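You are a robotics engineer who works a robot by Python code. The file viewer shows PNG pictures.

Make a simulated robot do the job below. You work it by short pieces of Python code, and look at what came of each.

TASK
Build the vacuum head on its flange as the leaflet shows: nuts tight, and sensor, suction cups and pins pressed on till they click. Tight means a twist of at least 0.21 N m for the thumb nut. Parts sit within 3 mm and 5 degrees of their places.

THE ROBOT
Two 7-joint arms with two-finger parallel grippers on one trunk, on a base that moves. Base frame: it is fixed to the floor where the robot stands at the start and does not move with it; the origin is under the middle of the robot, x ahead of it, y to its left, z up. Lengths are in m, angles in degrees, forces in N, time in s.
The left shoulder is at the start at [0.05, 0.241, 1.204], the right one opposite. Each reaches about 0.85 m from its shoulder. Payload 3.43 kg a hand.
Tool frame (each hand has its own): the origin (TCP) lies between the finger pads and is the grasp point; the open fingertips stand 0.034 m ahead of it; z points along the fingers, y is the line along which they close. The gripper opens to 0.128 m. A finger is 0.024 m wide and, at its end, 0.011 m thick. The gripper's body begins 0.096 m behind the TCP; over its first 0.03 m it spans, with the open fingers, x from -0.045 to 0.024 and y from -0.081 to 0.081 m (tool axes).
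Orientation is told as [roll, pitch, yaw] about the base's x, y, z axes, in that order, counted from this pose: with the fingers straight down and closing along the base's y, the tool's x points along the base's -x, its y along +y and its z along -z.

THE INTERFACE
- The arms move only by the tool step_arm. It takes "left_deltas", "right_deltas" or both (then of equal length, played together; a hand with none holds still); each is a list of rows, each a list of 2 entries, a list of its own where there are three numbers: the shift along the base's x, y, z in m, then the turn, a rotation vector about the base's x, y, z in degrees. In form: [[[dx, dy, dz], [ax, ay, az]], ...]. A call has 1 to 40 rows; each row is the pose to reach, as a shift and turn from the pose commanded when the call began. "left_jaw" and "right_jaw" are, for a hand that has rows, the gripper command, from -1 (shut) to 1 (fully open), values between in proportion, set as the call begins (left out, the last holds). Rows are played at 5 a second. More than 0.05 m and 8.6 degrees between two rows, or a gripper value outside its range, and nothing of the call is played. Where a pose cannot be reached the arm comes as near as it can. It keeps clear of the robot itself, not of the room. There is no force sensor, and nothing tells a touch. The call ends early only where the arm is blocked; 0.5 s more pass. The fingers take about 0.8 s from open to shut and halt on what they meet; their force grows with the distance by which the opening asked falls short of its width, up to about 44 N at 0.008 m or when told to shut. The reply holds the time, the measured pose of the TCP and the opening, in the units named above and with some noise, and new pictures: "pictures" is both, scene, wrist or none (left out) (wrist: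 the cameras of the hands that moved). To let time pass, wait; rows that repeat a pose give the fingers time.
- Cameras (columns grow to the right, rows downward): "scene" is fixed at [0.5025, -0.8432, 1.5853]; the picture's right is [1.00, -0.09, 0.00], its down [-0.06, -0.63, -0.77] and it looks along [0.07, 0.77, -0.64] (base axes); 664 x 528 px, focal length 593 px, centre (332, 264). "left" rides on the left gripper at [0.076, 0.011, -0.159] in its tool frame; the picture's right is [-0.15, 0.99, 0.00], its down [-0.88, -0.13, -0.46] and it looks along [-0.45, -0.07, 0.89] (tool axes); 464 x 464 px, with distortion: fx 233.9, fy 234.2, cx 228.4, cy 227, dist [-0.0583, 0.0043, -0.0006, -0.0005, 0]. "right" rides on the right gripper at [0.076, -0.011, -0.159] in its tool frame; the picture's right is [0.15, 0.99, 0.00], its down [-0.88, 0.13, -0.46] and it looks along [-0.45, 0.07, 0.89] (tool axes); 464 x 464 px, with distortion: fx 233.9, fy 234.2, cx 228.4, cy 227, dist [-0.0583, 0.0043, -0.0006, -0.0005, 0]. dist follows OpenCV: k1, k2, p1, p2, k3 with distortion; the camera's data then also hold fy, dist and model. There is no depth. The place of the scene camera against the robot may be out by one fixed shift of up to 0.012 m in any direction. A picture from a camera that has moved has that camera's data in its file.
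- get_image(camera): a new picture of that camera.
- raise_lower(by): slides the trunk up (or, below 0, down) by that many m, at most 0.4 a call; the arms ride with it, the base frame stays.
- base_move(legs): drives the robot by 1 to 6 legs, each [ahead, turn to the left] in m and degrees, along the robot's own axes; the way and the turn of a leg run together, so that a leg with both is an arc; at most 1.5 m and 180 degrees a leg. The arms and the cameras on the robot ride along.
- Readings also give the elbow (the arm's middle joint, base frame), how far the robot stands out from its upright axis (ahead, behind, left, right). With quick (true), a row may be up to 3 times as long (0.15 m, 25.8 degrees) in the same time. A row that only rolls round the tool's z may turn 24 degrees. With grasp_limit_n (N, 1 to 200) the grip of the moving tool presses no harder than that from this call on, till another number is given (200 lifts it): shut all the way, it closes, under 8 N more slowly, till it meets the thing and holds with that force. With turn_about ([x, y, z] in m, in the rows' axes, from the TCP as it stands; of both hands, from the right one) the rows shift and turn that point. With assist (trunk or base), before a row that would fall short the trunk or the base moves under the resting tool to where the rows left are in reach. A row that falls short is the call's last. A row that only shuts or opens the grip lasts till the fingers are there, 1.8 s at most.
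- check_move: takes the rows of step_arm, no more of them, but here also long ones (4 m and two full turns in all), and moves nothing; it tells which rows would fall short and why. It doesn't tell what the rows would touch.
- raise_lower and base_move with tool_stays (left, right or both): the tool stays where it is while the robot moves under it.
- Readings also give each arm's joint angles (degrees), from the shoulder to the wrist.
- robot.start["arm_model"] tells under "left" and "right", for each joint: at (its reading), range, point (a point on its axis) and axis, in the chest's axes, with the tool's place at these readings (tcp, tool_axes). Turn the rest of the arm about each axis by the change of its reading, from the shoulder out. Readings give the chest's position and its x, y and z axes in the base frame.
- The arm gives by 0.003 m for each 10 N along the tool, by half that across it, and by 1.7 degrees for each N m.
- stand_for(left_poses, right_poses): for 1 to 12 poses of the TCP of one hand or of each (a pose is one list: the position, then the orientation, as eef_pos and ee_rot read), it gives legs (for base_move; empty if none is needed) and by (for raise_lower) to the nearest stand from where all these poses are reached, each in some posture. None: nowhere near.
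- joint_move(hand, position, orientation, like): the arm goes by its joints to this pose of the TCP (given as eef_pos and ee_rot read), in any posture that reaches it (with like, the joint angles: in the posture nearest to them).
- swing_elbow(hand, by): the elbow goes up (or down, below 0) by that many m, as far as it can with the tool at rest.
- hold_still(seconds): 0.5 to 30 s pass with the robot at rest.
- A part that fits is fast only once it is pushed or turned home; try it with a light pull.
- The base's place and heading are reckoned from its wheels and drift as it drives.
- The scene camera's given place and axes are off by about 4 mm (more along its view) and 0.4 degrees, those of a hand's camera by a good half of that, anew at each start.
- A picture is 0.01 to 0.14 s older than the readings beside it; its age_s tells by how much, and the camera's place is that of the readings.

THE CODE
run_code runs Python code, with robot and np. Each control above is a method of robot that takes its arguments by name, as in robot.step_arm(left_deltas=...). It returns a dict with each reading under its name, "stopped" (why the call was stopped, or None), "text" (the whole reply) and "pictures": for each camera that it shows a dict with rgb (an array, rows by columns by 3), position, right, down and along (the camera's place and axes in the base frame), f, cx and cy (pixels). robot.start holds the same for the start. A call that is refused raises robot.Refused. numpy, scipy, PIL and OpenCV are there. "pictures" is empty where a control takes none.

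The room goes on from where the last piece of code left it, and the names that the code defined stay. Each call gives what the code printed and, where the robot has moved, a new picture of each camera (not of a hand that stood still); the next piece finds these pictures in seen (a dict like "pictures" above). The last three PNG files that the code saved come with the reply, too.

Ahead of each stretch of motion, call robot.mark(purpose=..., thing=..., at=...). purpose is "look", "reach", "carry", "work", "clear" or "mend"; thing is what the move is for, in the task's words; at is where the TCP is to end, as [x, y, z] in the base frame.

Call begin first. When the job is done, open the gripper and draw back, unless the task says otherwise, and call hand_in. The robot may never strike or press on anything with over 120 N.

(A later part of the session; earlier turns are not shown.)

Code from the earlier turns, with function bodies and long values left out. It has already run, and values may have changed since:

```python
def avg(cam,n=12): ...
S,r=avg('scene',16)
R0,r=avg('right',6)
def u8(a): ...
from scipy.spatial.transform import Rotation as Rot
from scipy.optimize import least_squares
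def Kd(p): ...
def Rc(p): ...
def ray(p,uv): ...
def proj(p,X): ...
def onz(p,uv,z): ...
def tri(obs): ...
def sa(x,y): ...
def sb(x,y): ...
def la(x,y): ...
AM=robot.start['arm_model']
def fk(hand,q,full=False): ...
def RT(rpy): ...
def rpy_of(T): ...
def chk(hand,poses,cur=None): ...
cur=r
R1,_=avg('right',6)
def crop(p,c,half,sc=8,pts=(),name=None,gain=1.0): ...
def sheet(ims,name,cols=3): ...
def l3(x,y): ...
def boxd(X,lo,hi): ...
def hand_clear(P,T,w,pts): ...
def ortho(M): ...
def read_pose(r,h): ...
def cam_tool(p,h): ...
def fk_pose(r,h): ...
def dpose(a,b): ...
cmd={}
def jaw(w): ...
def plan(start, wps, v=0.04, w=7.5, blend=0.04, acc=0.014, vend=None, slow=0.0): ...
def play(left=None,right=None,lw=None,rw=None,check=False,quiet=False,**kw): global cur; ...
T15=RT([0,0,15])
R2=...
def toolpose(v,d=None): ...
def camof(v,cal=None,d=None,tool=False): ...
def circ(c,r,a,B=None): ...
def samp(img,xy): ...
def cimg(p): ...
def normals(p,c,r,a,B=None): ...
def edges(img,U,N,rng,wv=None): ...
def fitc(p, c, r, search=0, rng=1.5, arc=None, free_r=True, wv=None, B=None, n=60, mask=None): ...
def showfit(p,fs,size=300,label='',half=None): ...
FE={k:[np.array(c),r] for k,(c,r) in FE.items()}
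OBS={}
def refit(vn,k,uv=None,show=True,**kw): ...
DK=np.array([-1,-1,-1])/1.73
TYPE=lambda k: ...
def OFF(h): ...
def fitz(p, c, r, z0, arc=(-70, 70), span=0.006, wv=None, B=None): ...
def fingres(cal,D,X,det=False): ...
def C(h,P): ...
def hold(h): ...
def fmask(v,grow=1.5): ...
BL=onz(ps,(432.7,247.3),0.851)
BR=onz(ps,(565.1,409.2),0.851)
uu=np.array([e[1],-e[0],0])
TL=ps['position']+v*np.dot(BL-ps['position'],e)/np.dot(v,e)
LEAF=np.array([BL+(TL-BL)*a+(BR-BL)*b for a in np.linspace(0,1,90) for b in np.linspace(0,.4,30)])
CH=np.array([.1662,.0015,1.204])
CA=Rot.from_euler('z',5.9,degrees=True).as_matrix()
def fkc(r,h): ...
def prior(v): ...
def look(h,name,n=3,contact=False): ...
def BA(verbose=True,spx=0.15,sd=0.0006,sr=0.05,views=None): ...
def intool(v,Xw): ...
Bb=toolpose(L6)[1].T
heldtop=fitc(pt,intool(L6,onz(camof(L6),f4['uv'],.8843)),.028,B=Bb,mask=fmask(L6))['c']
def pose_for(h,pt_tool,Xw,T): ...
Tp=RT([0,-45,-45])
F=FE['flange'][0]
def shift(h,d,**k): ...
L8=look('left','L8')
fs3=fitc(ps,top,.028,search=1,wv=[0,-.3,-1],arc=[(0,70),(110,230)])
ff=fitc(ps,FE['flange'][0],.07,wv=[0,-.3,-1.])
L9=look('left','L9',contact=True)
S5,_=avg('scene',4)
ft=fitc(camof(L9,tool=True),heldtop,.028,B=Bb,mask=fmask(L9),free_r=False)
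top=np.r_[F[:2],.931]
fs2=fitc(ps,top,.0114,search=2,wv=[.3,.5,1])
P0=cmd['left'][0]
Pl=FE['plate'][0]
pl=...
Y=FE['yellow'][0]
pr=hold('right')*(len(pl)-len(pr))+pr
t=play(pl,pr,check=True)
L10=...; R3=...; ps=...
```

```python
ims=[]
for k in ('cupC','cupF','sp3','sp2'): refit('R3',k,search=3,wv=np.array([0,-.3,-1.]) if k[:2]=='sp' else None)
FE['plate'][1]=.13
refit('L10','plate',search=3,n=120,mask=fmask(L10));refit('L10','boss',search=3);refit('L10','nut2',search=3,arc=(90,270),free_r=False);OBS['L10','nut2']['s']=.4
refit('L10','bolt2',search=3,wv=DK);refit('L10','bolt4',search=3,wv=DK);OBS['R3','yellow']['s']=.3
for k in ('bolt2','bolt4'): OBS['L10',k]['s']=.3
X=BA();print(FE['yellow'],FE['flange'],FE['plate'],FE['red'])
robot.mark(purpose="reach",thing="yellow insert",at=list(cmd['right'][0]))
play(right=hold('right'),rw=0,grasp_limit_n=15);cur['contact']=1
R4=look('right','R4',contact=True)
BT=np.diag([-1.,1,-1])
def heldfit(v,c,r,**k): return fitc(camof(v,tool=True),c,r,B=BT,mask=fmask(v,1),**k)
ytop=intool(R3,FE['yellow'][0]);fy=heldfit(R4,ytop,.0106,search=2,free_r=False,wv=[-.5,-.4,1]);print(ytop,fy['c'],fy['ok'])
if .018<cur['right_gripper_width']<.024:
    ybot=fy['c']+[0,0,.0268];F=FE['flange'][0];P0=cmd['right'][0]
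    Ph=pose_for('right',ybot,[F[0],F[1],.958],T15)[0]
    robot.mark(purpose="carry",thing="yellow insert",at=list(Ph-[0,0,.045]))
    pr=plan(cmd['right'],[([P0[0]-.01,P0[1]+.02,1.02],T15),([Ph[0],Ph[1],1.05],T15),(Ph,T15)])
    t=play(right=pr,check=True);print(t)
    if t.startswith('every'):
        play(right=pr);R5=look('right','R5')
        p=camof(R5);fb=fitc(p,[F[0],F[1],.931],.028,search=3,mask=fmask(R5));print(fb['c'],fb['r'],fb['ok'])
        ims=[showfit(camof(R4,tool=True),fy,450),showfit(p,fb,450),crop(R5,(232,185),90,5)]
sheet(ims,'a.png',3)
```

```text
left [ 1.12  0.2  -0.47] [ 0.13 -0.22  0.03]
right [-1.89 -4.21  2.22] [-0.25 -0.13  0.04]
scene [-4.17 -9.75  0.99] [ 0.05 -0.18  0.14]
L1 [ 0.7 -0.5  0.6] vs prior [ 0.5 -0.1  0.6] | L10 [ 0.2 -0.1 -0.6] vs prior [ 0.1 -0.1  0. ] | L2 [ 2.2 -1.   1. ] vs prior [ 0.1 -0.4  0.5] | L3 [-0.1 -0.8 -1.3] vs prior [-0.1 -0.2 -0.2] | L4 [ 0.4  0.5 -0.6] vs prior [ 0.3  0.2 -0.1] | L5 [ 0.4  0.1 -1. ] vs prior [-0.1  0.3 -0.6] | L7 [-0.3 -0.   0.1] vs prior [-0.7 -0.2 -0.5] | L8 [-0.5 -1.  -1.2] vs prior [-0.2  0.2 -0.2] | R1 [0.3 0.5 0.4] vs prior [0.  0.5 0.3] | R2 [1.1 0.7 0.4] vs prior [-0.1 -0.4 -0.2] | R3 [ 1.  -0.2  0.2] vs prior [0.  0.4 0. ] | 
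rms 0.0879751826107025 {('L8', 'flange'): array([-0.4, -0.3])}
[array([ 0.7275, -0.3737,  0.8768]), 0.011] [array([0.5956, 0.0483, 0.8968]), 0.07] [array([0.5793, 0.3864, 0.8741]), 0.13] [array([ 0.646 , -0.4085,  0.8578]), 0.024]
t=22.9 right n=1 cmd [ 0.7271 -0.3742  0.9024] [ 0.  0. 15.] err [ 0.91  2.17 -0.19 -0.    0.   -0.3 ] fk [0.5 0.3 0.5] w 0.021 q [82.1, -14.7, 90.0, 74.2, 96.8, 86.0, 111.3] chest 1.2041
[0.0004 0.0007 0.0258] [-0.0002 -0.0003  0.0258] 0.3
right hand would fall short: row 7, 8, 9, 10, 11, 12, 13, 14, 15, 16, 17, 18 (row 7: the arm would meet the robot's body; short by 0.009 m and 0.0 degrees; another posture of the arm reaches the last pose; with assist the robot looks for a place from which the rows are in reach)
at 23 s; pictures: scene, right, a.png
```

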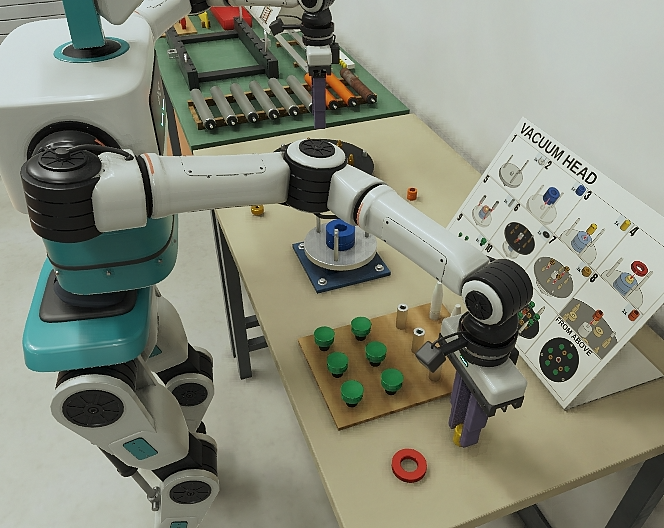

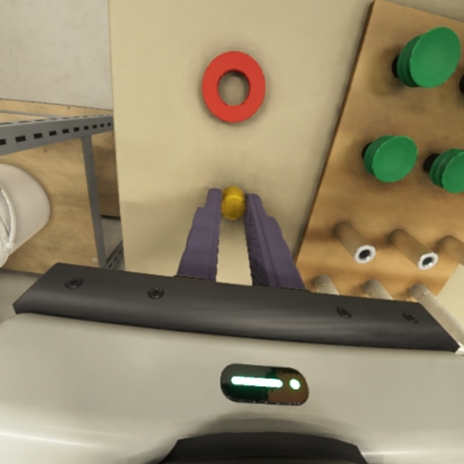

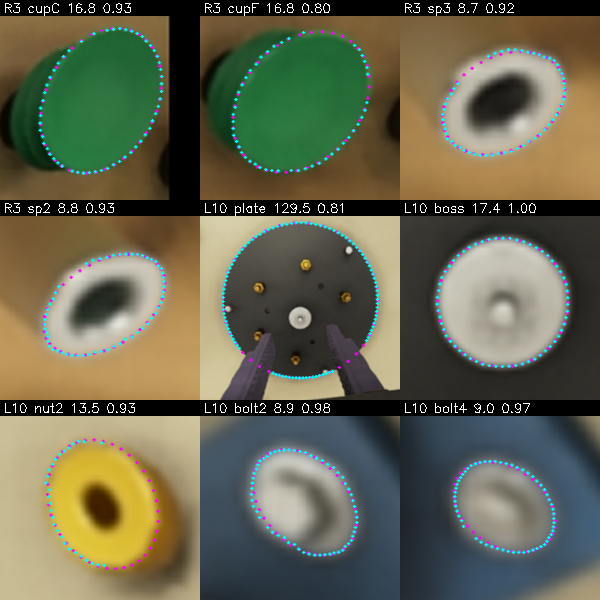

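```python
def fkw(h,q,full=False):
    P,T,pts=fk(h,q,True);return (CH+CA@P,CA@T,CH+pts@CA.T)
def swivel(h,q):
    _,_,pts=fkw(h,q);s,e,w=pts[1],pts[3],pts[5];a=(w-s)/np.linalg.norm(w-s);up=np.array([0,0,1.])-a*a[2];up/=np.linalg.norm(up);side=np.cross(up,a)*(1 if h=='left' else -1)
    d=e-s;return np.degrees(np.arctan2(d@side,d@up))   # 0 up, +90 outward, -90 inward
def ik(h,P,T,sw,q0):
    def f(q):
        p,t,_=fkw(h,q);return np.r_[(p-P)*1000,Rot.from_matrix(ortho(t)@T.T).as_rotvec(degrees=True)*3,((swivel(h,q)-sw+180)%360-180)]
    s=least_squares(f,q0);return s.x,s.cost
lim=np.array(AM['right']['range'])
q0=np.array(cur['right_joint angles']);print(swivel('right',q0),swivel('left',cur['left_joint angles']))
for nm,P in (('lift',np.array([.72,-.36,1.0])),('flange',np.array([.596,.048,1.03]))):
    print(nm);q=q0.copy()
    for sw in range(-90,181,20):
        q,c=ik('right',P,T15,sw,q);print(sw,np.round(q),'OK' if np.all((q>lim[:,0])&(q<lim[:,1])) else '--',round(c,2),np.round(fkw('right',q)[2][3],2))
sheet([showfit(camof(R4,tool=True),fy,600,half=25)],'a.png')
```

```text
-92.94881537010504 90.03064331794612
lift
-90 [ 93. -18.  89.  79.  88.  93. 110.] OK 0.0 [ 0.53 -0.13  1.22]
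-70 [106. -16. 108.  79.  72.  80. 112.] OK 0.0 [ 0.53 -0.14  1.28]
-50 [117. -10. 126.  79.  55.  69. 118.] OK 0.0 [ 0.51 -0.16  1.33]
-30 [126.  -2. 143.  79.  35.  59. 128.] OK 0.0 [ 0.5  -0.21  1.37]
-10 [132.   9. 158.  79.  12.  54. 142.] -- 0.0 [ 0.48 -0.27  1.4 ]
10 [135.  21. 173.  79. -12.  54. 158.] -- 0.0 [ 0.47 -0.33  1.4 ]
30 [135.  34. 189.  79. -35.  59. 172.] -- 0.0 [ 0.45 -0.38  1.37]
50 [130.  46. 208.  79. -55.  69. 182.] -- 0.0 [ 0.44 -0.43  1.33]
70 [117.  55. 233.  79. -72.  80. 188.] -- 0.0 [ 0.44 -0.46  1.28]
90 [ 96.  59. 267.  79. -88.  93. 190.] -- 0.0 [ 0.44 -0.47  1.22]
110 [  73.   56.  302.   79. -103.  106.  189.] -- 0.0 [ 0.45 -0.46  1.16]
130 [  59.   47.  329.   79. -120.  118.  184.] -- 0.0 [ 0.46 -0.43  1.11]
150 [  53.   35.  349.   79. -141.  127.  174.] -- 0.0 [ 0.47 -0.39  1.07]
170 [  52.   23.  365.   79. -166.  133.  159.] -- 0.0 [ 0.49 -0.33  1.05]
flange
-90 [114. -76. 108.  91.  84.  95. 157.] -- 0.0 [0.3  0.07 1.24]
-70 [147. -67. 154.  91.  70.  81. 160.] -- 0.0 [0.3  0.06 1.3 ]
-50 [155. -53. 175.  91.  55.  69. 167.] -- 0.0 [0.31 0.02 1.37]
-30 [154. -39. 189.  91.  36.  58. 178.] -- 0.0 [ 0.34 -0.02  1.41]
-10 [150. -26. 201.  91.  13.  52. 194.] -- 0.0 [ 0.38 -0.08  1.43]
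10 [143. -13. 213.  91. -13.  52. 212.] -- 0.0 [ 0.42 -0.13  1.43]
30 [134.  -2. 226.  91. -36.  58. 228.] -- 0.0 [ 0.47 -0.18  1.41]
50 [123.   6. 241.  91. -55.  69. 240.] -- 0.0 [ 0.51 -0.22  1.37]
70 [110.  11. 257.  91. -70.  81. 247.] -- 0.0 [ 0.53 -0.24  1.3 ]
90 [ 96.  12. 274.  91. -84.  95. 250.] -- 0.0 [ 0.55 -0.25  1.24]
110 [ 82.   9. 291.  91. -98. 110. 249.] -- 0.0 [ 0.55 -0.23  1.17]
130 [  70.    2.  307.   91. -114.  124.  245.] -- 0.0 [ 0.53 -0.2   1.11]
150 [  59.   -7.  321.   91. -135.  136.  234.] -- 0.0 [ 0.51 -0.15  1.06]
170 [  52.  -19.  333.   91. -163.  143.  215.] -- 0.0 [ 0.47 -0.1   1.04]
at 23 s; pictures: a.png
```

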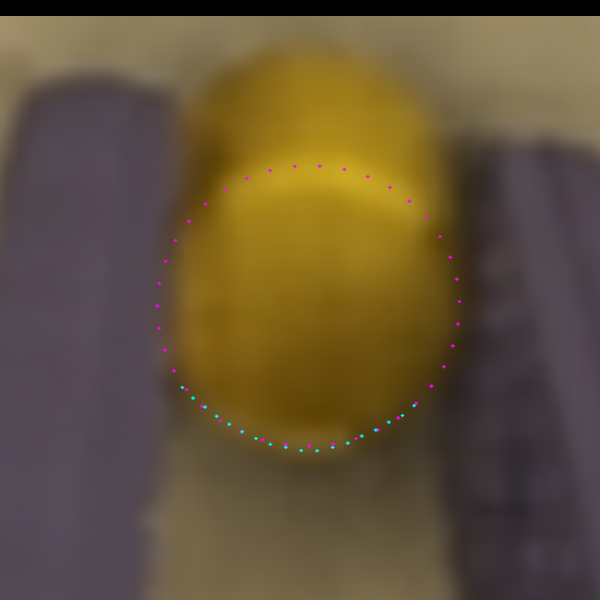

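```python
qA=np.array([96,12,-86,91,-84,95,-110.])
for nm,P in (('red',[.646,-.408,.886]),('cupC',[.578,-.3,.91]),('cupA',[.546,-.184,.91]),('sp3',[.713,-.262,.92]),('pin3',[.776,-.245,.92]),('flange',[.596,.048,.98]),('peg15',[.705,.078,1.02]),('peg135',[.516,.128,1.02])):
    q,c=ik('right',np.array(P),T15,85,qA);print(nm,np.round(q),round(c,2),np.round(fkw('right',q)[2][3],2))
for Ps,Pe in (([.72,-.36,1.09],[.6,.03,1.09]),([.70,-.30,1.09],[.66,-.1,1.09]),([.72,-.36,1.06],[.70,-.15,1.06]),([.74,-.3,1.05],[.73,-.2,1.05])):
    Ps=np.array(Ps);Pe=np.array(Pe);qs,_=ik('right',Ps,T15,-93,q0);qe,_=ik('right',Pe,T15,90,qA)
    for nm,qq in (('A',qe),('B',qe*[1,1,1,1,1,-1,1]+[0,0,0,0,180,0,180])):
        o=[]
        for t in np.linspace(0,1,21):
            p,T,pts=fkw('right',qs+(qq-qs)*t);u=np.clip((p-Ps)@(Pe-Ps)/np.sum((Pe-Ps)**2),0,1);o.append([np.linalg.norm(p-Ps-u*(Pe-Ps)),p[2],np.degrees(np.arccos(-T[2,2])),pts[3][2]])
        o=np.array(o);print(Ps,Pe,nm,np.round(qq),'dev',o[:,0].max().round(2),'zmin',o[:,1].min().round(2),'tilt',o[:,2].max().round(),'elbow z',o[:,3].min().round(2))
```

```text
red [  76.   74.  -87.   93.  -94.   79. -170.] 0.0 [ 0.37 -0.51  1.18]
cupC [  86.   74.  -97.  118.  -96.   81. -145.] 0.0 [ 0.37 -0.51  1.2 ]
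cupA [  88.   58. -100.  126.  -98.   81. -120.] 0.0 [ 0.45 -0.46  1.2 ]
sp3 [  88.   51.  -96.   85.  -90.   82. -155.] 0.0 [ 0.47 -0.44  1.2 ]
pin3 [  88.   39.  -96.   64.  -89.   83. -163.] 0.0 [ 0.51 -0.38  1.19]
flange [  95.   12.  -93.   92.  -85.   87. -110.] 0.0 [ 0.55 -0.25  1.23]
peg15 [  97.   -1.  -92.   54.  -83.   92. -134.] 0.0 [ 0.54 -0.18  1.24]
peg135 [ 98.  -2. -89.  91. -82.  91. -96.] 0.0 [ 0.54 -0.17  1.25]
code30:10: RuntimeWarning: invalid value encountered in arccos
  p,T,pts=fkw('right',qs+(qq-qs)*t);u=np.clip((p-Ps)@(Pe-Ps)/np.sum((Pe-Ps)**2),0,1);o.append([np.linalg.norm(p-Ps-u*(Pe-Ps)),p[2],np.degrees(np.arccos(-T[2,2])),pts[3][2]])
[ 0.72 -0.36  1.09] [0.6  0.03 1.09] A [ 101.   14.  -82.   89.  -79.  101. -112.] dev 0.55 zmin 1.09 tilt nan elbow z 1.26
[ 0.72 -0.36  1.09] [0.6  0.03 1.09] B [ 101.   14.  -82.   89.  101. -101.   68.] dev 0.74 zmin 1.09 tilt nan elbow z 1.26
[ 0.7  -0.3   1.09] [ 0.66 -0.1   1.09] A [ 103.   33.  -86.   91.  -79.  101. -130.] dev 0.57 zmin 1.09 tilt 69.0 elbow z 1.26
[ 0.7  -0.3   1.09] [ 0.66 -0.1   1.09] B [ 103.   33.  -86.   91.  101. -101.   50.] dev 0.76 zmin 1.09 tilt 171.0 elbow z 1.26
[ 0.72 -0.36  1.06] [ 0.7  -0.15  1.06] A [ 100.   38.  -89.   85.  -82.   98. -141.] dev 0.6 zmin 1.06 tilt 82.0 elbow z 1.24
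[ 0.72 -0.36  1.06] [ 0.7  -0.15  1.06] B [100.  38. -89.  85.  98. -98.  39.] dev 0.76 zmin 1.06 tilt 179.0 elbow z 1.24
[ 0.74 -0.3   1.05] [ 0.73 -0.2   1.05] A [ 100.   41.  -90.   79.  -84.   97. -151.] dev 0.63 zmin 1.05 tilt nan elbow z 1.24
[ 0.74 -0.3   1.05] [ 0.73 -0.2   1.05] B [100.  41. -90.  79.  96. -97.  29.] dev 0.76 zmin 1.05 tilt 174.0 elbow z 1.24
at 23 s; pictures: none, as the robot has not moved
```

```python
P0=cmd['right'][0]
play(right=plan(cmd['right'],[([P0[0],P0[1],.96],T15),([.69,-.33,1.09],T15)]))
qe,_=ik('right',np.array([.596,.048,1.085]),T15,85,qA);print(np.round(qe))
try:
    r=robot.joint_move(hand='right',position=[.596,.048,1.085],orientation=[0,0,15],like=[float(x) for x in qe]);print(r['text']);cur=r
    cmd['right']=(np.array([.596,.048,1.085]),T15)
except robot.Refused as e: print('refused',e)
```

```text
t=26.0 right n=8 cmd [ 0.69 -0.33  1.09] [ 0.  0. 15.] err [ 2.7  1.9  0.5  0.   0.  -0.3] fk [ 2.1  1.3 -1.4] w 0.021 q [131.2, -16.2, 128.4, 85.5, 47.0, 74.1, 121.9] chest 1.2036
[ 104.   12.  -86.   88.  -76.   97. -112.]
refused it found no way there; nothing moved
at 26 s; pictures: scene, right
```

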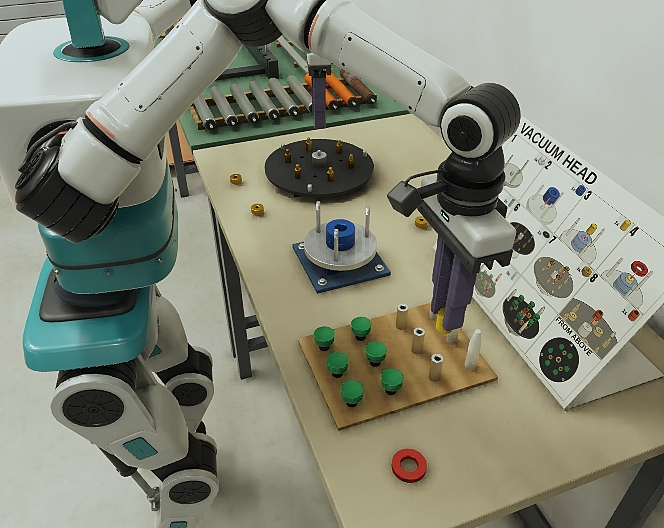

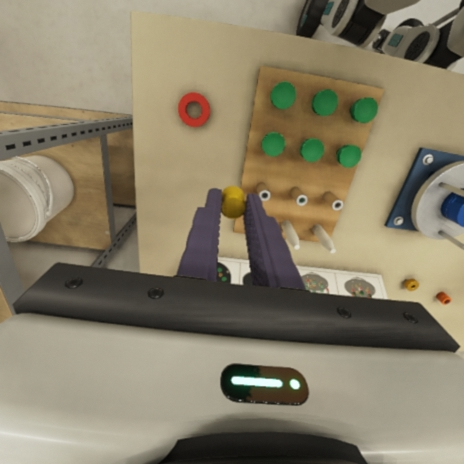

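```python
R6=look('right','R6')
qs=np.array(cur['right_joint angles']);Ps=cmd['right'][0];Pe=np.array([.596,.048,1.075]);qe,_=ik('right',Pe,T15,95,qA)
LEAF2=np.array([BL+(TL-BL)*a+(BR-BL)*b for a in np.linspace(0,1,12) for b in np.linspace(0,1,16)])
def pathinfo(qm,n=9):
    o=[]
    for a,b in ((qs,qm),(qm,qe)):
        A=fkw('right',a)[0];B=fkw('right',b)[0]
        for t in np.linspace(0,1,n):
            p,T,pts=fkw('right',a+(b-a)*t);u=np.clip((p-A)@(B-A)/np.sum((B-A)**2),0,1);u2=np.clip((p-Ps)@(Pe-Ps)/np.sum((Pe-Ps)**2),0,1)
            tip=p+T[:,2]*.055
            o.append([np.linalg.norm(p-A-u*(B-A)),np.linalg.norm(p-Ps-u2*(Pe-Ps)),tip[2],np.degrees(np.arccos(min(1,-T[2,2]))),pts[3][2],np.linalg.norm(LEAF2-tip,axis=1).min(),min(A[2],B[2])-p[2],*p])
    return np.array(o)
def cost(qm):
    o=pathinfo(qm);h=lambda x:np.maximum(0,x)
    return np.r_[o[:,1]*1.0,h(o[:,0]-.13)*20,h(1.02-o[:,2])*20,o[:,3]/600,h(1.05-o[:,4])*20,h(.10-o[:,5])*20,h(o[:,6]-.02)*20]
best=[]
for qm0 in ([60,0,0,75,0,90,0],[70,0,20,60,10,100,20],[50,5,-20,90,-10,90,-20]):
    s=least_squares(cost,np.array(qm0,float),bounds=(lim[:,0]+8,lim[:,1]-6),max_nfev=40);o=pathinfo(s.x,13);best.append((s.cost,s.x))
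    p,T,_=fkw('right',s.x);print(np.round(s.x),round(s.cost,3),p,np.round(rpy_of(ortho(T))),'swivel',round(swivel('right',s.x)),'max',o.max(0)[[0,1,3,6]],'min',o.min(0)[[2,4,5]])
qm=min(best,key=lambda b:b[0])[1];print(np.round(pathinfo(qm,7),3))
```

```text
[  88.   34.    2.  138.   47.  109. -133.] 2.427 [ 0.2146 -0.4063  1.2722] [ 46.   3. 132.] swivel -179 max [ 0.1723  0.5164 48.7575  0.0054] min [1.02   1.2133 0.2516]
[ 31.  53. -18.  16.  47. 109. -19.] 0.824 [ 0.6134 -0.6393  1.1414] [-164.   -1.  121.] swivel 114 max [  0.1366   0.4124 173.9084   0.0027] min [1.02   1.0473 0.2516]
[ 84.  34.   4. 138.  46. 109. 124.] 2.428 [ 0.2171 -0.4041  1.2668] [ -14.  -45. -120.] swivel -179 max [ 0.1729  0.5123 49.9914  0.0079] min [1.02   1.1979 0.2516]
[[  0.      0.001   1.034   0.079   1.394   0.264   0.      0.691  -0.328   1.089]
 [  0.026   0.178   1.04   17.351   1.328   0.369  -0.003   0.649  -0.503   1.092]
 [  0.037   0.323   1.1    43.362   1.249   0.534  -0.051   0.578  -0.629   1.14 ]
 [  0.111   0.401   1.201  75.798   1.17    0.65   -0.126   0.542  -0.682   1.215]
 [  0.134   0.406   1.281 112.808   1.105   0.666  -0.171   0.563  -0.676   1.259]
 [  0.09    0.36    1.279 153.056   1.063   0.599  -0.141   0.607  -0.651   1.23 ]
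 [  0.      0.323   1.194 164.157   1.049   0.514  -0.053   0.613  -0.639   1.141]
 [  0.      0.323   1.194 164.157   1.049   0.514  -0.066   0.613  -0.639   1.141]
 [  0.108   0.142   1.205 151.306   1.05    0.351  -0.082   0.711  -0.453   1.157]
 [  0.137   0.1     1.212 130.619   1.066   0.31   -0.101   0.721  -0.256   1.176]
 [  0.105   0.095   1.182 103.107   1.096   0.32   -0.095   0.667  -0.099   1.17 ]
 [  0.053   0.056   1.115  70.911   1.137   0.328  -0.058   0.605  -0.006   1.133]
 [  0.022   0.025   1.044  35.971   1.188   0.303  -0.014   0.579   0.032   1.089]
 [  0.      0.      1.02    0.      1.242   0.252   0.      0.596   0.048   1.075]]
at 26 s; pictures: none, as the robot has not moved
```

```python
def lin(a,b,n=15):
    A=fkw('right',a)[0];B=fkw('right',b)[0];o=[]
    for t in np.linspace(0,1,n):
        p,T,pts=fkw('right',a+(b-a)*t);u=np.clip((p-A)@(B-A)/(np.sum((B-A)**2)+1e-9),0,1);tip=p+T[:,2]*.055
        hp=[tip,p,p-T[:,2]*.11-T[:,0]*.045+T[:,1]*.08,p-T[:,2]*.11-T[:,0]*.045-T[:,1]*.08,pts[5]]
        o.append([np.linalg.norm(p-A-u*(B-A)),tip[2],np.degrees(np.arccos(min(1,-T[2,2]))),min(np.linalg.norm(LEAF2-x,axis=1).min() for x in hp),*p,rpy_of(ortho(T))[2]])
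    return np.array(o)
SH=fkw('right',qs)[2][1];print(SH)
for a1,a2,z,D in [(-15,-15,1.03,.595),(-15,-15,1.03,.604),(-20,-10,1.05,.604),(-15,0,1.05,.604),(-25,-25,1.05,.604),(-25,-15,1.05,.607),(-25,-15,1.08,.607)]:
    dz=z+.236-SH[2];rh=np.sqrt(D*D-dz*dz);Pa=np.array([SH[0]+rh*np.cos(np.radians(a1)),SH[1]+rh*np.sin(np.radians(a1)),z]);Pb_=np.array([SH[0]+rh*np.cos(np.radians(a2)),SH[1]+rh*np.sin(np.radians(a2)),z])
    for yaw in (-20,):
        T=RT([0,0,yaw])
        for s1,s2 in ((-60,90),(-90,110)):
            qa,_=ik('right',Pa,T,s1,qs);qb,_=ik('right',Pb_,T,s2,qA);o=lin(qa,qb)
            print(a1,a2,D,Pa,Pb_,np.round(qa),np.round(qb),'dev %.2f tipz %.2f tilt %.0f leaf %.2f'%(o[:,0].max(),o[:,1].min(),o[:,2].max(),o[:,3].min()))
```

```text
[ 0.2407 -0.2332  1.204 ]
-15 -15 0.595 [ 0.8123 -0.3863  1.03  ] [ 0.8123 -0.3863  1.03  ] [104.   6. 116.  34.  60.  87. 170.] [  97.   38.  -93.   34.  -88.   96. -158.] dev 0.65 tipz 0.98 tilt 136 leaf 0.13
-15 -15 0.595 [ 0.8123 -0.3863  1.03  ] [ 0.8123 -0.3863  1.03  ] [ 96.   4.  88.  34.  88.  96. 168.] [  90.   37.  -69.   34. -107.  102. -158.] dev 0.57 tipz 0.97 tilt 135 leaf 0.13
-15 -15 0.604 [ 0.8211 -0.3887  1.03  ] [ 0.8211 -0.3887  1.03  ] [102.  10. 116.  25.  59.  89. 174.] [  97.   33.  -92.   25.  -89.   96. -162.] dev 0.61 tipz 0.97 tilt 144 leaf 0.12
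-15 -15 0.604 [ 0.8211 -0.3887  1.03  ] [ 0.8211 -0.3887  1.03  ] [ 96.   8.  88.  25.  89.  96. 172.] [  92.   33.  -70.   25. -108.  100. -163.] dev 0.55 tipz 0.97 tilt 144 leaf 0.12
-20 -10 0.604 [ 0.803  -0.4379  1.05  ] [ 0.83   -0.3371  1.05  ] [104.  14. 114.  25.  59.  91. 169.] [  99.   28.  -92.   25.  -88.   98. -157.] dev 0.60 tipz 0.99 tilt 140 leaf 0.12
-20 -10 0.604 [ 0.803  -0.4379  1.05  ] [ 0.83   -0.3371  1.05  ] [ 98.  13.  87.  25.  88.  98. 167.] [  94.   28.  -71.   25. -108.  102. -158.] dev 0.55 tipz 0.99 tilt 140 leaf 0.12
-15 0 0.604 [ 0.8187 -0.3881  1.05  ] [ 0.8391 -0.2332  1.05  ] [104.  10. 116.  25.  59.  91. 174.] [  98.   18.  -91.   25.  -88.   98. -147.] dev 0.60 tipz 0.99 tilt 140 leaf 0.10
-15 0 0.604 [ 0.8187 -0.3881  1.05  ] [ 0.8391 -0.2332  1.05  ] [ 98.   8.  87.  25.  88.  98. 172.] [  94.   18.  -70.   25. -108.  102. -148.] dev 0.55 tipz 0.99 tilt 140 leaf 0.10
-25 -25 0.604 [ 0.7831 -0.4861  1.05  ] [ 0.7831 -0.4861  1.05  ] [105.  19. 113.  25.  59.  91. 164.] [ 100.   43.  -95.   25.  -88.   98. -172.] dev 0.60 tipz 0.99 tilt 140 leaf 0.16
-25 -25 0.604 [ 0.7831 -0.4861  1.05  ] [ 0.7831 -0.4861  1.05  ] [ 98.  18.  86.  25.  88.  98. 162.] [  95.   42.  -72.   25. -108.  102. -173.] dev 0.55 tipz 0.99 tilt 140 leaf 0.17
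-25 -15 0.607 [ 0.7858 -0.4874  1.05  ] [ 0.8217 -0.3888  1.05  ] [104.  21. 113.  21.  59.  92. 166.] [  99.   31.  -93.   21.  -89.   98. -164.] dev 0.58 tipz 0.99 tilt 144 leaf 0.13
-25 -15 0.607 [ 0.7858 -0.4874  1.05  ] [ 0.8217 -0.3888  1.05  ] [ 98.  20.  86.  21.  89.  98. 164.] [  95.   31.  -71.   21. -108.  101. -165.] dev 0.54 tipz 0.99 tilt 144 leaf 0.13
-25 -15 0.607 [ 0.7814 -0.4853  1.08  ] [ 0.817  -0.3876  1.08  ] [107.  21. 112.  21.  59.  95. 166.] [ 102.   31.  -94.   21.  -88.  100. -164.] dev 0.57 tipz 1.02 tilt 139 leaf 0.15
-25 -15 0.607 [ 0.7814 -0.4853  1.08  ] [ 0.817  -0.3876  1.08  ] [101.  20.  84.  21.  88. 100. 164.] [  98.   30.  -73.   21. -108.  104. -165.] dev 0.53 tipz 1.02 tilt 138 leaf 0.15
at 26 s; pictures: none, as the robot has not moved
```

```python
qB=np.array([101,14,-82,89,101,-101,68.])
Pe=np.array([.596,.048,1.09]);qe,_=ik('right',Pe,T15,75,qB);print(qe)
AX={h:np.array(AM[h]['axis'])/np.linalg.norm(AM[h]['axis'],axis=1)[:,None] for h in AM}
def fkv(h,Q):
    m=AM[h];n=len(Q);R=np.tile(np.eye(3),(n,1,1));t=np.zeros((n,3));pts=[]
    for i in range(7):
        pt=np.array(m['point'][i]);pts.append(R@pt+t);Ri=Rot.from_rotvec(AX[h][i]*np.radians(Q[:,i]-m['at'][i])[:,None]).as_matrix()
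        t=np.einsum('nij,nj->ni',R,pt-Ri@pt)+t;R=R@Ri
    return CH+(R@np.array(m['tcp'])+t)@CA.T,CA@R@np.array(m['tool_axes']).T,CH+np.stack(pts,1)@CA.T
def info(qs_,n=11):
    out=[]
    for a,b in zip(qs_[:-1],qs_[1:]):
        p,T,pts=fkv('right',a+(b-a)*np.linspace(0,1,n)[:,None]);A,B=p[0],p[-1];u=np.clip((p-A)@(B-A)/(np.sum((B-A)**2)+1e-9),0,1)
        hp=np.stack([p+T@np.array(x) for x in ([0,0,.056],[.11,0,-.16],[-.045,.085,-.11],[-.045,-.085,-.11])]+[pts[:,5]-[0,0,.05],pts[:,3]-[0,0,.06]],1)
        out.append(np.c_[np.linalg.norm(p-A-u[:,None]*(B-A),axis=1),min(A[2],B[2])-p[:,2],hp[...,2].min(1),np.linalg.norm(hp[:,:,None]-LEAF2,axis=3).min((1,2)),(hp@uu).max(1),hp[...,1].min(1),np.degrees(np.arccos(np.clip(-T[:,2,2],-1,1))),p,np.r_[0,np.linalg.norm(np.diff(p,axis=0),axis=1)]])
    return np.concatenate(out)
def cost(qm):
    o=info([qs,qm,qe]);h=lambda x:np.maximum(0,x)
    return np.r_[o[:,10].sum(),h(o[:,0]-.16)*20,h(o[:,1]-.03)*20,h(1.02-o[:,2])*20,h(.1-o[:,3])*20,h(o[:,4]-.88)*20,h(-.62-o[:,5])*20,o[:,6]/700,(qm[6]-(qs[6]+qe[6])/2)/200]
rs=np.random.RandomState(0);best=[]
for i in range(10):
    s=least_squares(cost,np.clip((qs+qe)/2+rs.randn(7)*[40,20,50,30,40,40,10],lim[:,0]+12,lim[:,1]-12),bounds=(lim[:,0]+8,lim[:,1]-8),max_nfev=60);best.append((s.cost,s.x))
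best.sort(key=lambda b:b[0])
for c,x in best[:4]:
    o=info([qs,x,qe]);print(round(c,3),np.round(x),fkw('right',x)[0],'len %.2f dev %.2f minz %.2f leaf %.2f tilt %.0f'%(o[:,10].sum(),o[:,0].max(),o[:,2].min(),o[:,3].min(),o[:,6].max()))
qm=best[0][1];print(np.round(info([qs,qm,qe],7),3));print(fkw('right',qm)[2])
```

```text
[111.5677  11.3618 -94.8797  87.1908 111.1224 -90.6105  65.9414]
4.787 [ 148.   -7.  126.   10. -155.  -61.   94.] [ 0.8068 -0.2415  1.6827] len 2.29 dev 0.22 minz 1.03 leaf 0.26 tilt 112
5.663 [143. -15. 131.  10. -56.  25.  94.] [ 0.7515 -0.1294  1.8452] len 2.38 dev 0.23 minz 1.03 leaf 0.26 tilt 149
5.663 [143. -15. 131.  10. -56.  25.  94.] [ 0.7515 -0.1294  1.8451] len 2.38 dev 0.23 minz 1.03 leaf 0.26 tilt 149
5.685 [ 100.   -1.   23.   10. -145.  -87.   94.] [ 0.8127 -0.3845  1.4763] len 2.03 dev 0.24 minz 1.03 leaf 0.18 tilt 120
[[  0.      0.      1.033   0.263   0.626  -0.399   0.079   0.691  -0.328   1.089   0.   ]
 [  0.157  -0.13    1.177   0.321   0.688  -0.493  42.488   0.768  -0.458   1.219   0.199]
 [  0.218  -0.34    1.352   0.374   0.749  -0.516  81.587   0.858  -0.472   1.429   0.23 ]
 [  0.159  -0.518   1.369   0.469   0.818  -0.388 107.912   0.907  -0.363   1.607   0.214]
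 [  0.1    -0.587   1.38    0.484   0.864  -0.324 108.815   0.906  -0.232   1.676   0.148]
 [  0.089  -0.583   1.39    0.517   0.85   -0.259  93.488   0.876  -0.186   1.672   0.055]
 [  0.     -0.594   1.4     0.591   0.76   -0.261  85.125   0.807  -0.241   1.683   0.089]
 [  0.     -0.593   1.4     0.591   0.76   -0.261  85.125   0.807  -0.241   1.683   0.   ]
 [  0.136  -0.517   1.388   0.514   0.746  -0.374  72.775   0.826  -0.353   1.607   0.136]
 [  0.172  -0.557   1.375   0.578   0.699  -0.433  80.226   0.789  -0.409   1.647   0.077]
 [  0.127  -0.654   1.356   0.588   0.674  -0.353  98.722   0.736  -0.327   1.744   0.139]
 [  0.172  -0.628   1.331   0.558   0.722  -0.228  99.025   0.715  -0.088   1.718   0.241]
 [  0.205  -0.346   1.297   0.348   0.759  -0.233  60.623   0.71    0.106   1.436   0.343]
 [  0.      0.      1.034   0.259   0.633  -0.245   0.      0.596   0.048   1.09    0.368]]
[[ 0.2341 -0.1691  1.204 ]
 [ 0.2407 -0.2332  1.204 ]
 [ 0.2884 -0.2162  1.282 ]
 [ 0.4123 -0.1911  1.4595]
 [ 0.4607 -0.1709  1.5423]
 [ 0.5861 -0.1603  1.7029]
 [ 0.6375 -0.1793  1.6981]]
at 26 s; pictures: none, as the robot has not moved
```

```python
import time
def costN(x,N,n=9):
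    Q=[qs]+list(x[:7*N].reshape(N,7))+[qe];o=info(Q,n);h=lambda x:np.maximum(0,x)
    q7=np.array([q[6] for q in Q]);dq=np.diff(np.array(Q),axis=0)
    return np.r_[o[:,10].sum(),h(o[:,0]-.15)*20,h(o[:,1]-.03)*20,h(1.02-o[:,2])*20,h(.1-o[:,3])*20,h(o[:,4]-.88)*20,h(-.64-o[:,5])*20,o[:,6]/900,dq.ravel()/500]
best=[];t0=time.time()
seeds=[[[100,-15,90,50,70,40,110],[50,0,0,90,90,-30,80]],[[70,-15,50,70,70,0,100],[60,20,-50,100,90,-70,80]],[[120,-10,120,80,60,-20,100],[60,0,10,90,0,-70,40]],[[60,-10,40,90,100,30,100],[40,10,-30,110,100,-30,80]],[[90,0,90,40,80,20,100],[70,20,-30,60,90,-50,80]],[[120,-10,120,80,-20,0,100],[60,-10,30,80,-40,-80,40]]]
for sd in seeds:
    s=least_squares(costN,np.ravel(sd).astype(float),args=(2,),bounds=(np.tile(lim[:,0]+7,2),np.tile(lim[:,1]-7,2)),max_nfev=50,x_scale=30);best.append((s.cost,s.x))
    if time.time()-t0>45: break
best.sort(key=lambda b:b[0])
for c,x in best:
    Q=[qs]+list(x.reshape(2,7))+[qe];o=info(Q);print(round(c,3),np.round(x),'len %.2f dev %.2f minz %.2f leaf %.2f tilt %.0f'%(o[:,10].sum(),o[:,0].max(),o[:,2].min(),o[:,3].min(),o[:,6].max()))
QQ=[qs]+list(best[0][1].reshape(2,7))+[qe];print(np.round(info(QQ,6),3))
for q in QQ: print(np.round(fkw('right',q)[2][[3,5]],2).tolist(),np.round(rpy_of(ortho(fkw('right',q)[1]))))
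```

```text
0.966 [  88.   -6.  119.   51.   48.  -71.   81.   63.   13.  -32.   90.  -20. -100.   80.] len 1.19 dev 0.15 minz 1.02 leaf 0.10 tilt 132
0.981 [  90.   -8.  120.   59.   39.  -66.   89.   63.    8.  -29.   84.  -28. -102.   64.] len 1.21 dev 0.15 minz 1.02 leaf 0.10 tilt 121
1.128 [ 80. -14.  58.  42.  48.  61. 103.  48.  51. -10.  48. 133. -84.  85.] len 1.35 dev 0.15 minz 1.02 leaf 0.12 tilt 113
1.13 [ 82. -15.  66.  42.  40.  59. 103.  49.  47.  -3.  47. 122. -88.  85.] len 1.36 dev 0.15 minz 1.02 leaf 0.11 tilt 112
1.132 [ 82. -15.  69.  41.  37.  58. 104.  50.  46.   0.  46. 118. -90.  85.] len 1.36 dev 0.15 minz 1.02 leaf 0.11 tilt 110
1.211 [ 69. -16.  75.  61.  77. -20.  94.  59.  28.  10.  42. 105. -95.  84.] len 1.41 dev 0.15 minz 1.02 leaf 0.10 tilt 131
[[  0.      0.      1.033   0.263   0.626  -0.399   0.079   0.691  -0.328   1.089   0.   ]
 [  0.101   0.011   1.028   0.199   0.691  -0.438  28.751   0.796  -0.418   1.077   0.139]
 [  0.149  -0.02    1.078   0.186   0.757  -0.505  56.795   0.889  -0.472   1.109   0.113]
 [  0.139  -0.071   1.083   0.144   0.832  -0.509  83.807   0.956  -0.476   1.16    0.085]
 [  0.083  -0.118   1.079   0.121   0.876  -0.456 109.185   0.983  -0.429   1.207   0.071]
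 [  0.     -0.137   1.019   0.1     0.871  -0.423 131.786   0.959  -0.352   1.226   0.083]
 [  0.     -0.028   1.019   0.1     0.871  -0.423 131.786   0.959  -0.352   1.226   0.   ]
 [  0.03   -0.056   1.099   0.178   0.872  -0.456 116.439   0.947  -0.347   1.254   0.03 ]
 [  0.031  -0.053   1.089   0.151   0.87   -0.468  88.508   0.936  -0.332   1.252   0.019]
 [  0.024  -0.041   1.07    0.128   0.855  -0.404  64.236   0.919  -0.313   1.24    0.027]
 [  0.019  -0.029   1.047   0.128   0.833  -0.319  57.065   0.896  -0.277   1.227   0.045]
 [  0.      0.      1.02    0.135   0.812  -0.263  69.766   0.862  -0.21    1.198   0.08 ]
 [  0.     -0.108   1.02    0.135   0.812  -0.263  69.766   0.862  -0.21    1.198   0.   ]
 [  0.094  -0.11    1.066   0.101   0.849  -0.256  62.543   0.855  -0.078   1.2     0.133]
 [  0.13   -0.085   1.114   0.103   0.826  -0.251  51.147   0.807   0.019   1.175   0.111]
 [  0.114  -0.047   1.091   0.135   0.762  -0.247  35.787   0.738   0.066   1.137   0.092]
 [  0.063  -0.013   1.05    0.19    0.677  -0.245  18.094   0.665   0.068   1.103   0.081]
 [  0.      0.      1.034   0.259   0.633  -0.245   0.      0.596   0.048   1.09    0.073]]
[[0.47, -0.14, 1.39], [0.69, -0.33, 1.32]] [-0. -0. 15.]
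[[0.55, -0.19, 1.18], [0.78, -0.34, 1.07]] [-139.   28.   57.]
[[0.52, -0.26, 1.08], [0.67, -0.1, 1.28]] [ 56. -51. -94.]
[[0.53, -0.25, 1.32], [0.6, 0.05, 1.33]] [ 0. -0. 15.]
at 26 s; pictures: none, as the robot has not moved
```

```python
LEAF2=np.array([BL+(TL-BL)*a+(BR-BL)*b for a in np.linspace(0,1,9) for b in np.linspace(0,1,12)])
def costN(x,N,n=9):
    Q=[qs]+list(x[:7*N].reshape(N,7))+[qe];o=info(Q,n);h=lambda x:np.maximum(0,x)
    dq=np.diff(np.array(Q),axis=0)
    return np.r_[o[:,10].sum(),h(o[:,0]-.15)*20,h(o[:,1]-.02)*20,h(1.028-o[:,2])*20,h(.14-o[:,3])*20,h(o[:,4]-.86)*20,h(-.60-o[:,5])*20,o[:,6]/900,h(o[:,6]-100)/100,dq.ravel()/500]
b2_=[];t0=time.time()
for c,x in [best[i] for i in (0,2,5)]:
    s=least_squares(costN,np.clip(x,np.tile(lim[:,0]+9,2),np.tile(lim[:,1]-9,2)),args=(2,),bounds=(np.tile(lim[:,0]+8,2),np.tile(lim[:,1]-8,2)),max_nfev=80,x_scale=30);b2_.append((s.cost,s.x))
for c,x in b2_:
    Q=[qs]+list(x.reshape(2,7))+[qe];o=info(Q);print(round(c,3),np.round(x),'len %.2f dev %.2f minz %.2f leaf %.2f tilt %.0f'%(o[:,10].sum(),o[:,0].max(),o[:,2].min(),o[:,3].min(),o[:,6].max()))
    print(np.round(info(Q,4),2)[:,[0,2,3,4,6,7,8,9]])
    for q in Q[1:3]: print(np.round(fkw('right',q)[2][[3,5]],2).tolist(),np.round(rpy_of(ortho(fkw('right',q)[1]))))
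```

```text
1.092 [  88.   -4.  114.   62.   32.  -69.   84.   64.    7.  -20.   91.  -21. -106.   72.] len 1.27 dev 0.15 minz 1.02 leaf 0.14 tilt 117
[[  0.     1.03   0.26   0.63   0.08   0.69  -0.33   1.09]
 [  0.14   1.05   0.23   0.7   46.71   0.82  -0.49   1.09]
 [  0.13   1.07   0.2    0.79  88.73   0.93  -0.52   1.16]
 [  0.     1.03   0.15   0.86 116.83   0.95  -0.4    1.18]
 [  0.     1.03   0.15   0.86 116.83   0.95  -0.4    1.18]
 [  0.05   1.1    0.16   0.85  90.44   0.93  -0.38   1.24]
 [  0.05   1.07   0.15   0.82  59.42   0.89  -0.32   1.24]
 [  0.     1.03   0.16   0.79  60.94   0.84  -0.22   1.22]
 [  0.     1.03   0.16   0.79  60.94   0.84  -0.22   1.22]
 [  0.15   1.11   0.14   0.83  55.73   0.81   0.     1.23]
 [  0.11   1.1    0.18   0.73  31.43   0.7    0.09   1.15]
 [  0.     1.03   0.26   0.63   0.     0.6    0.05   1.09]]
[[0.55, -0.2, 1.19], [0.74, -0.4, 1.08]] [-133.   48.   56.]
[[0.53, -0.23, 1.09], [0.66, -0.12, 1.33]] [ 49. -43. -89.]
1.161 [ 83.  -7.  63.  31.  45.  65. 122.  47.  54. -13.  43. 136. -84.  91.] len 1.37 dev 0.15 minz 1.03 leaf 0.14 tilt 108
[[  0.     1.03   0.26   0.63   0.08   0.69  -0.33   1.09]
 [  0.07   1.08   0.28   0.66  25.43   0.75  -0.45   1.13]
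 [  0.08   1.14   0.24   0.73  52.32   0.81  -0.5    1.17]
 [  0.     1.09   0.14   0.83  75.83   0.89  -0.46   1.15]
 [  0.     1.09   0.14   0.83  75.83   0.89  -0.46   1.15]
 [  0.14   1.06   0.18   0.83  96.45   0.98  -0.57   1.19]
 [  0.11   1.03   0.21   0.86 107.33   0.97  -0.5    1.21]
 [  0.     1.03   0.2    0.71  92.85   0.8   -0.4    1.12]
 [  0.     1.03   0.2    0.71  92.85   0.8   -0.4    1.12]
 [  0.1    1.07   0.16   0.78  75.17   0.78  -0.13   1.15]
 [  0.08   1.11   0.23   0.75  42.68   0.67   0.03   1.15]
 [  0.     1.03   0.26   0.63   0.     0.6    0.05   1.09]]
[[0.55, -0.18, 1.18], [0.84, -0.24, 1.21]] [-71.  41.  25.]
[[0.42, -0.46, 1.09], [0.68, -0.6, 1.11]] [121.  85.   1.]
1.193 [  85.  -15.   81.   46.   19.   45.  129.   54.   42.   16.   51.   90. -101.   87.] len 1.40 dev 0.14 minz 1.03 leaf 0.14 tilt 108
[[  0.     1.03   0.26   0.63   0.08   0.69  -0.33   1.09]
 [  0.08   1.06   0.27   0.66  30.55   0.74  -0.45   1.11]
 [  0.09   1.12   0.23   0.73  60.33   0.81  -0.51   1.15]
 [  0.     1.08   0.14   0.83  84.28   0.91  -0.46   1.17]
 [  0.     1.08   0.14   0.83  84.28   0.91  -0.46   1.17]
 [  0.12   1.07   0.18   0.84 102.07   0.98  -0.54   1.23]
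 [  0.1    1.04   0.22   0.86 104.85   0.96  -0.46   1.25]
 [  0.     1.03   0.2    0.7   76.57   0.79  -0.38   1.14]
 [  0.     1.03   0.2    0.7   76.57   0.79  -0.38   1.14]
 [  0.13   1.09   0.2    0.77  60.59   0.78  -0.13   1.21]
 [  0.12   1.14   0.24   0.73  34.28   0.68   0.04   1.19]
 [  0.     1.03   0.26   0.63   0.     0.6    0.05   1.09]]
[[0.54, -0.14, 1.18], [0.82, -0.25, 1.19]] [-82.  42.  27.]
[[0.46, -0.42, 1.09], [0.69, -0.58, 1.19]] [ 61.  61. -53.]
at 26 s; pictures: none, as the robot has not moved
```

```python
sheet([crop(R6,(90,160),110,4),crop(R2,(90,180),110,4)],'a.png');sheet([crop(R1,(110,220),110,4),crop(R0,(110,230),110,4)],'b.png')
print(onz(camof(R1),(175,168),0),onz(camof(R2),(144,117),0),onz(camof(R6),(132,122),0))
print(proj(camof(S),np.array([[.93,-.52,1.1],[.82,-.6,1.05],[.9,-.62,.9]])))
```

```text
[ 0.8155 -0.7003  0.    ] [ 0.84   -0.7363  0.    ] [ 0.8643 -0.774   0.    ]
[[729.2009 405.3868]
 [646.9236 516.0424]
 [679.7366 597.0629]]
at 26 s; pictures: a.png, b.png
```

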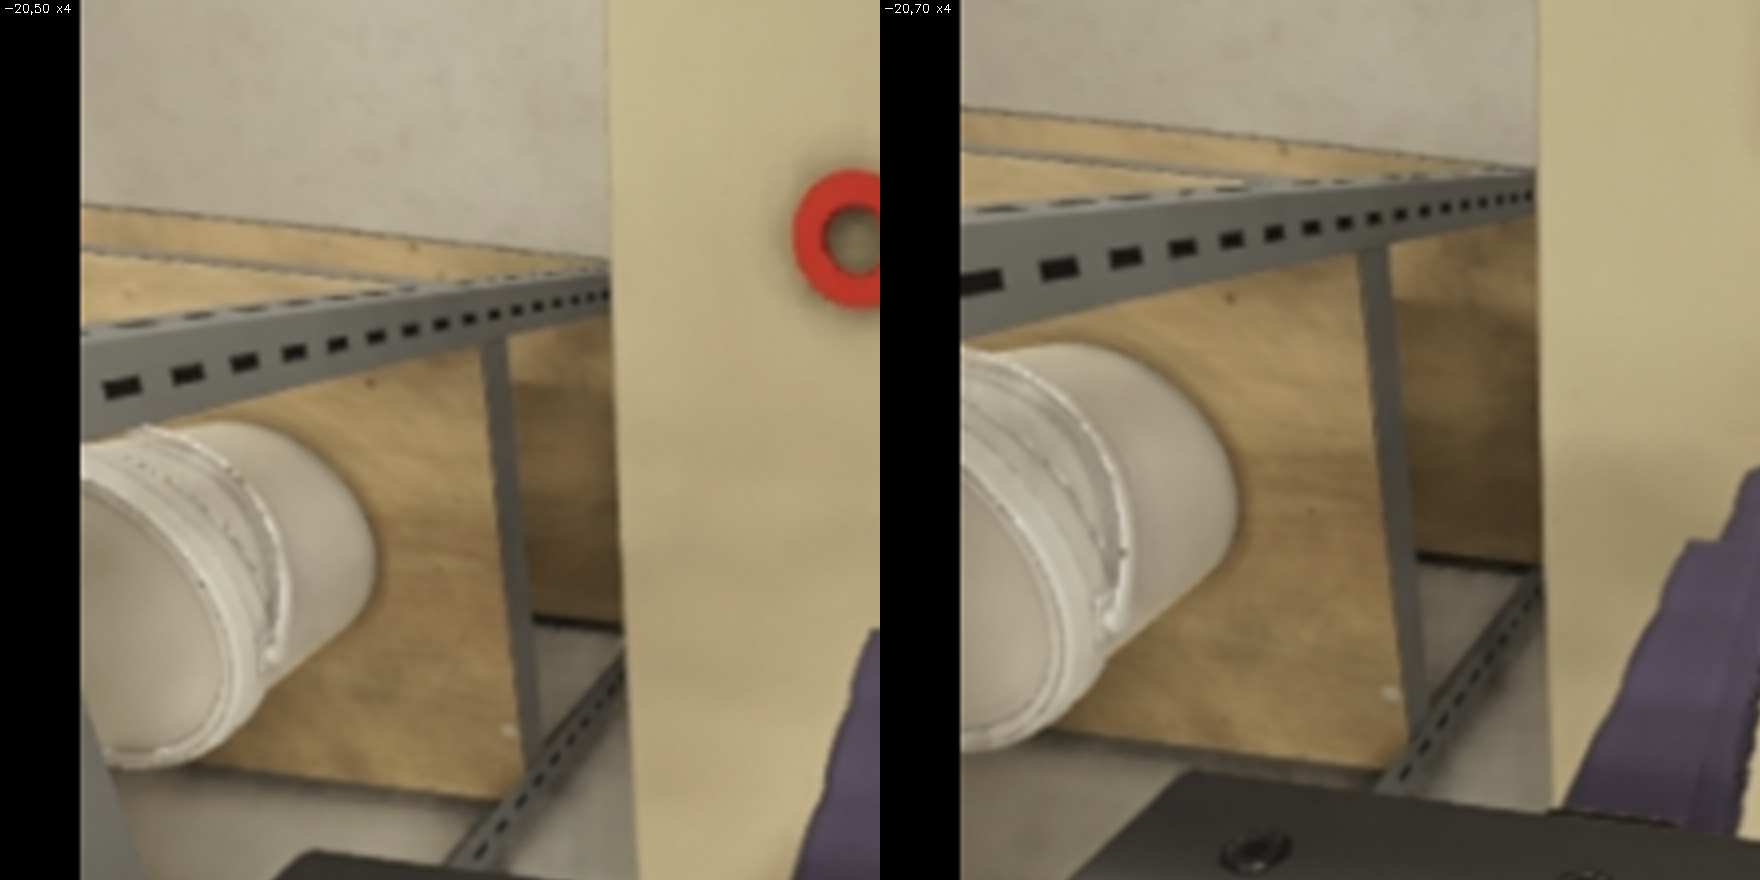

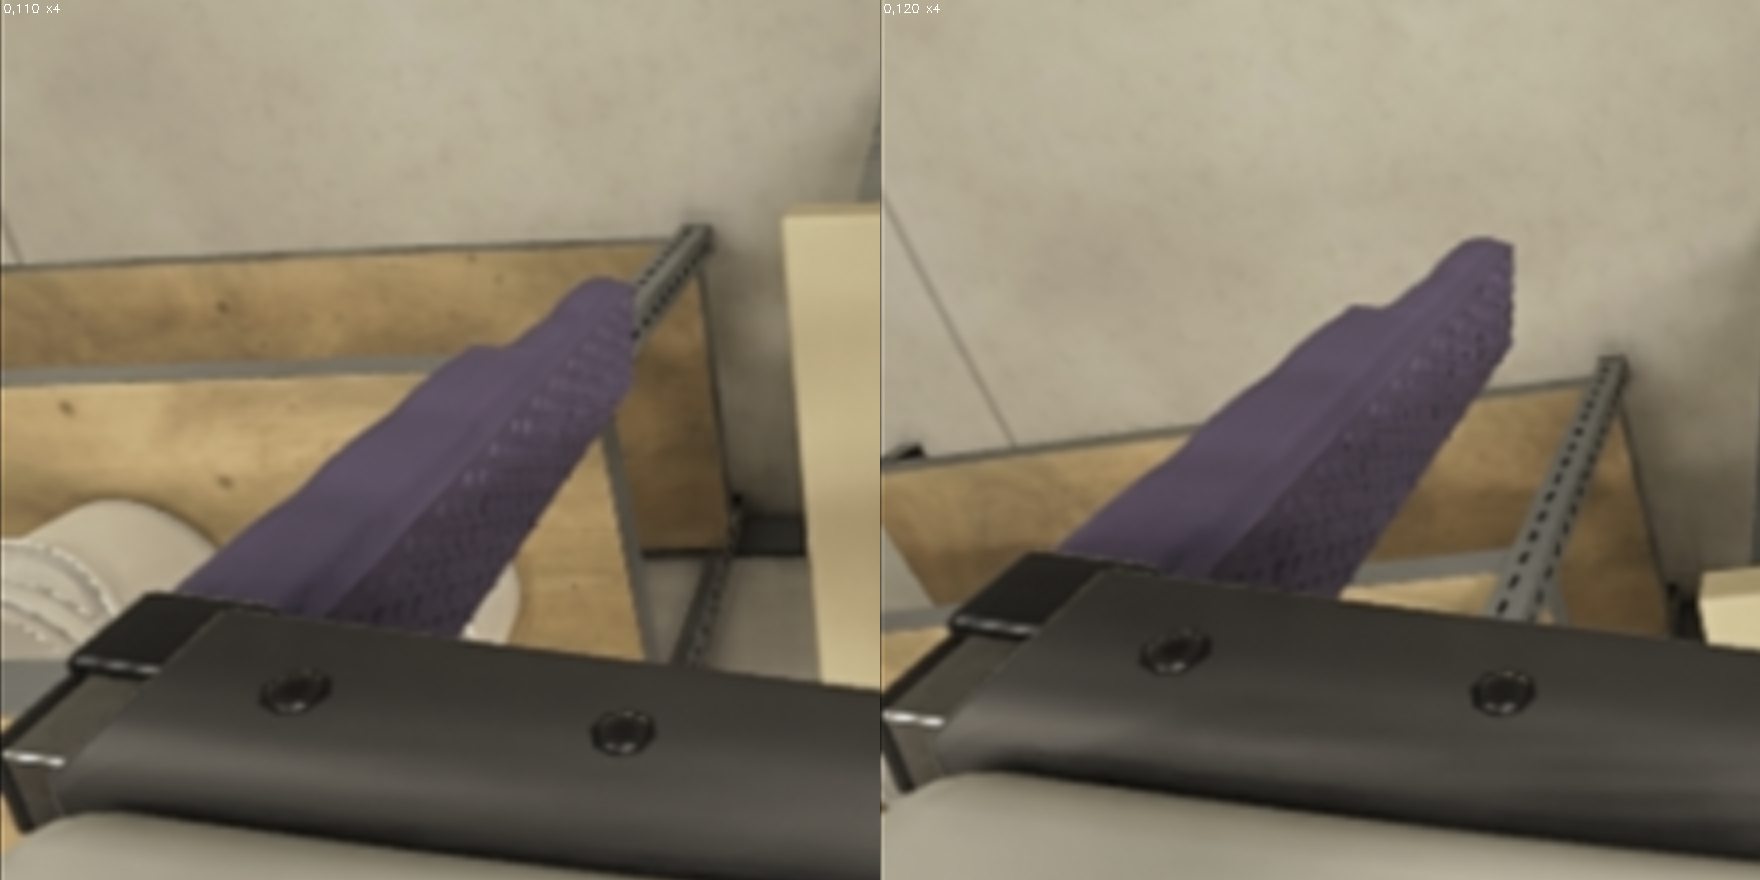

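```python
Q=[qs]+list(b2_[0][1].reshape(2,7))+[qe]
HP=np.array([[0,0,.056],[.11,.04,-.14],[.11,-.04,-.14],[.11,0,-.2],[-.05,.085,-.1],[-.05,-.085,-.1],[.03,.085,-.1],[.03,-.085,-.1],[-.06,0,-.2]])
mv=[]
for a,b in zip(Q[:-1],Q[1:]):
    p,T,pts=fkv('right',a+(b-a)*np.linspace(0,1,25)[:,None]);hp=p[:,None]+np.einsum('nij,kj->nki',T,HP);mv.append(((hp@e).min(),hp[...,2].min(),(hp@uu).max(),np.linalg.norm(hp[:,:,None]-LEAF,axis=3).min()))
print(np.round(mv,3),'rack v',np.dot([.815,-.70,0],e))
def jmove(h,q):
    global cur
    P,T,_=fkw(h,q);T=ortho(T)
    r=robot.joint_move(hand=h,position=[float(x) for x in P],orientation=[float(x) for x in rpy_of(T)],like=[float(x) for x in q]);cur=r;cmd[h]=(P,T)
    print(r['time'],r['stopped'],r[h+'_joint angles'],np.round(q),np.round(dpose(read_pose(r,h),cmd[h]),1),r[h+'_gripper_width']);return r
if min(m[0] for m in mv)>-.81:
    robot.mark(purpose="carry",thing="yellow insert (turn the right elbow outward on the way)",at=[.596,.048,1.01])
    jmove('right',Q[1])
```

```text
Traceback (most recent call last):
  File "code38", line 6, in <module>
    p,T,pts=fkv('right',a+(b-a)*np.linspace(0,1,25)[:,None]);hp=p[:,None]+np.einsum('nij,kj->nki',T,HP);mv.append(((hp@e).min(),hp[...,2].min(),(hp@uu).max(),np.linalg.norm(hp[:,:,None]-LEAF,axis=3).min()))
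                                                                                                                       ^
NameError: name 'e' is not defined
at 26 s; pictures: none, as the robot has not moved
```

```python
vv=np.array([-uu[1],uu[0],0]);mv=[]
for a,b in zip(Q[:-1],Q[1:]):
    p,T,pts=fkv('right',a+(b-a)*np.linspace(0,1,25)[:,None]);hp=p[:,None]+np.einsum('nij,kj->nki',T,HP);mv.append(((hp@vv).min(),hp[...,2].min(),(hp@uu).max(),np.linalg.norm(hp[:,:,None]-LEAF,axis=3).min()))
print(np.round(mv,3),'rack v',np.dot([.815,-.70,0],vv))
def jmove(h,q):
    global cur
    P,T,_=fkw(h,q);T=ortho(T)
    r=robot.joint_move(hand=h,position=[float(x) for x in P],orientation=[float(x) for x in rpy_of(T)],like=[float(x) for x in q]);cur=r;cmd[h]=(P,T)
    print(r['time'],r['stopped'],r[h+'_joint angles'],np.round(q),np.round(dpose(read_pose(r,h),cmd[h]),1),r[h+'_gripper_width']);return r
if min(m[0] for m in mv)>-.81:
    robot.mark(purpose="carry",thing="yellow insert (turn the right elbow outward on the way)",at=[.596,.048,1.01])
    try: jmove('right',Q[1])
    except robot.Refused as ex: print('refused',ex)
```

```text
[[-0.8    1.02   0.861  0.274]
 [-0.724  1.049  0.861  0.227]
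 [-0.467  1.034  0.834  0.136]] rack v -0.88983815091797
refused it found no way there; nothing moved
at 26 s; pictures: scene
```

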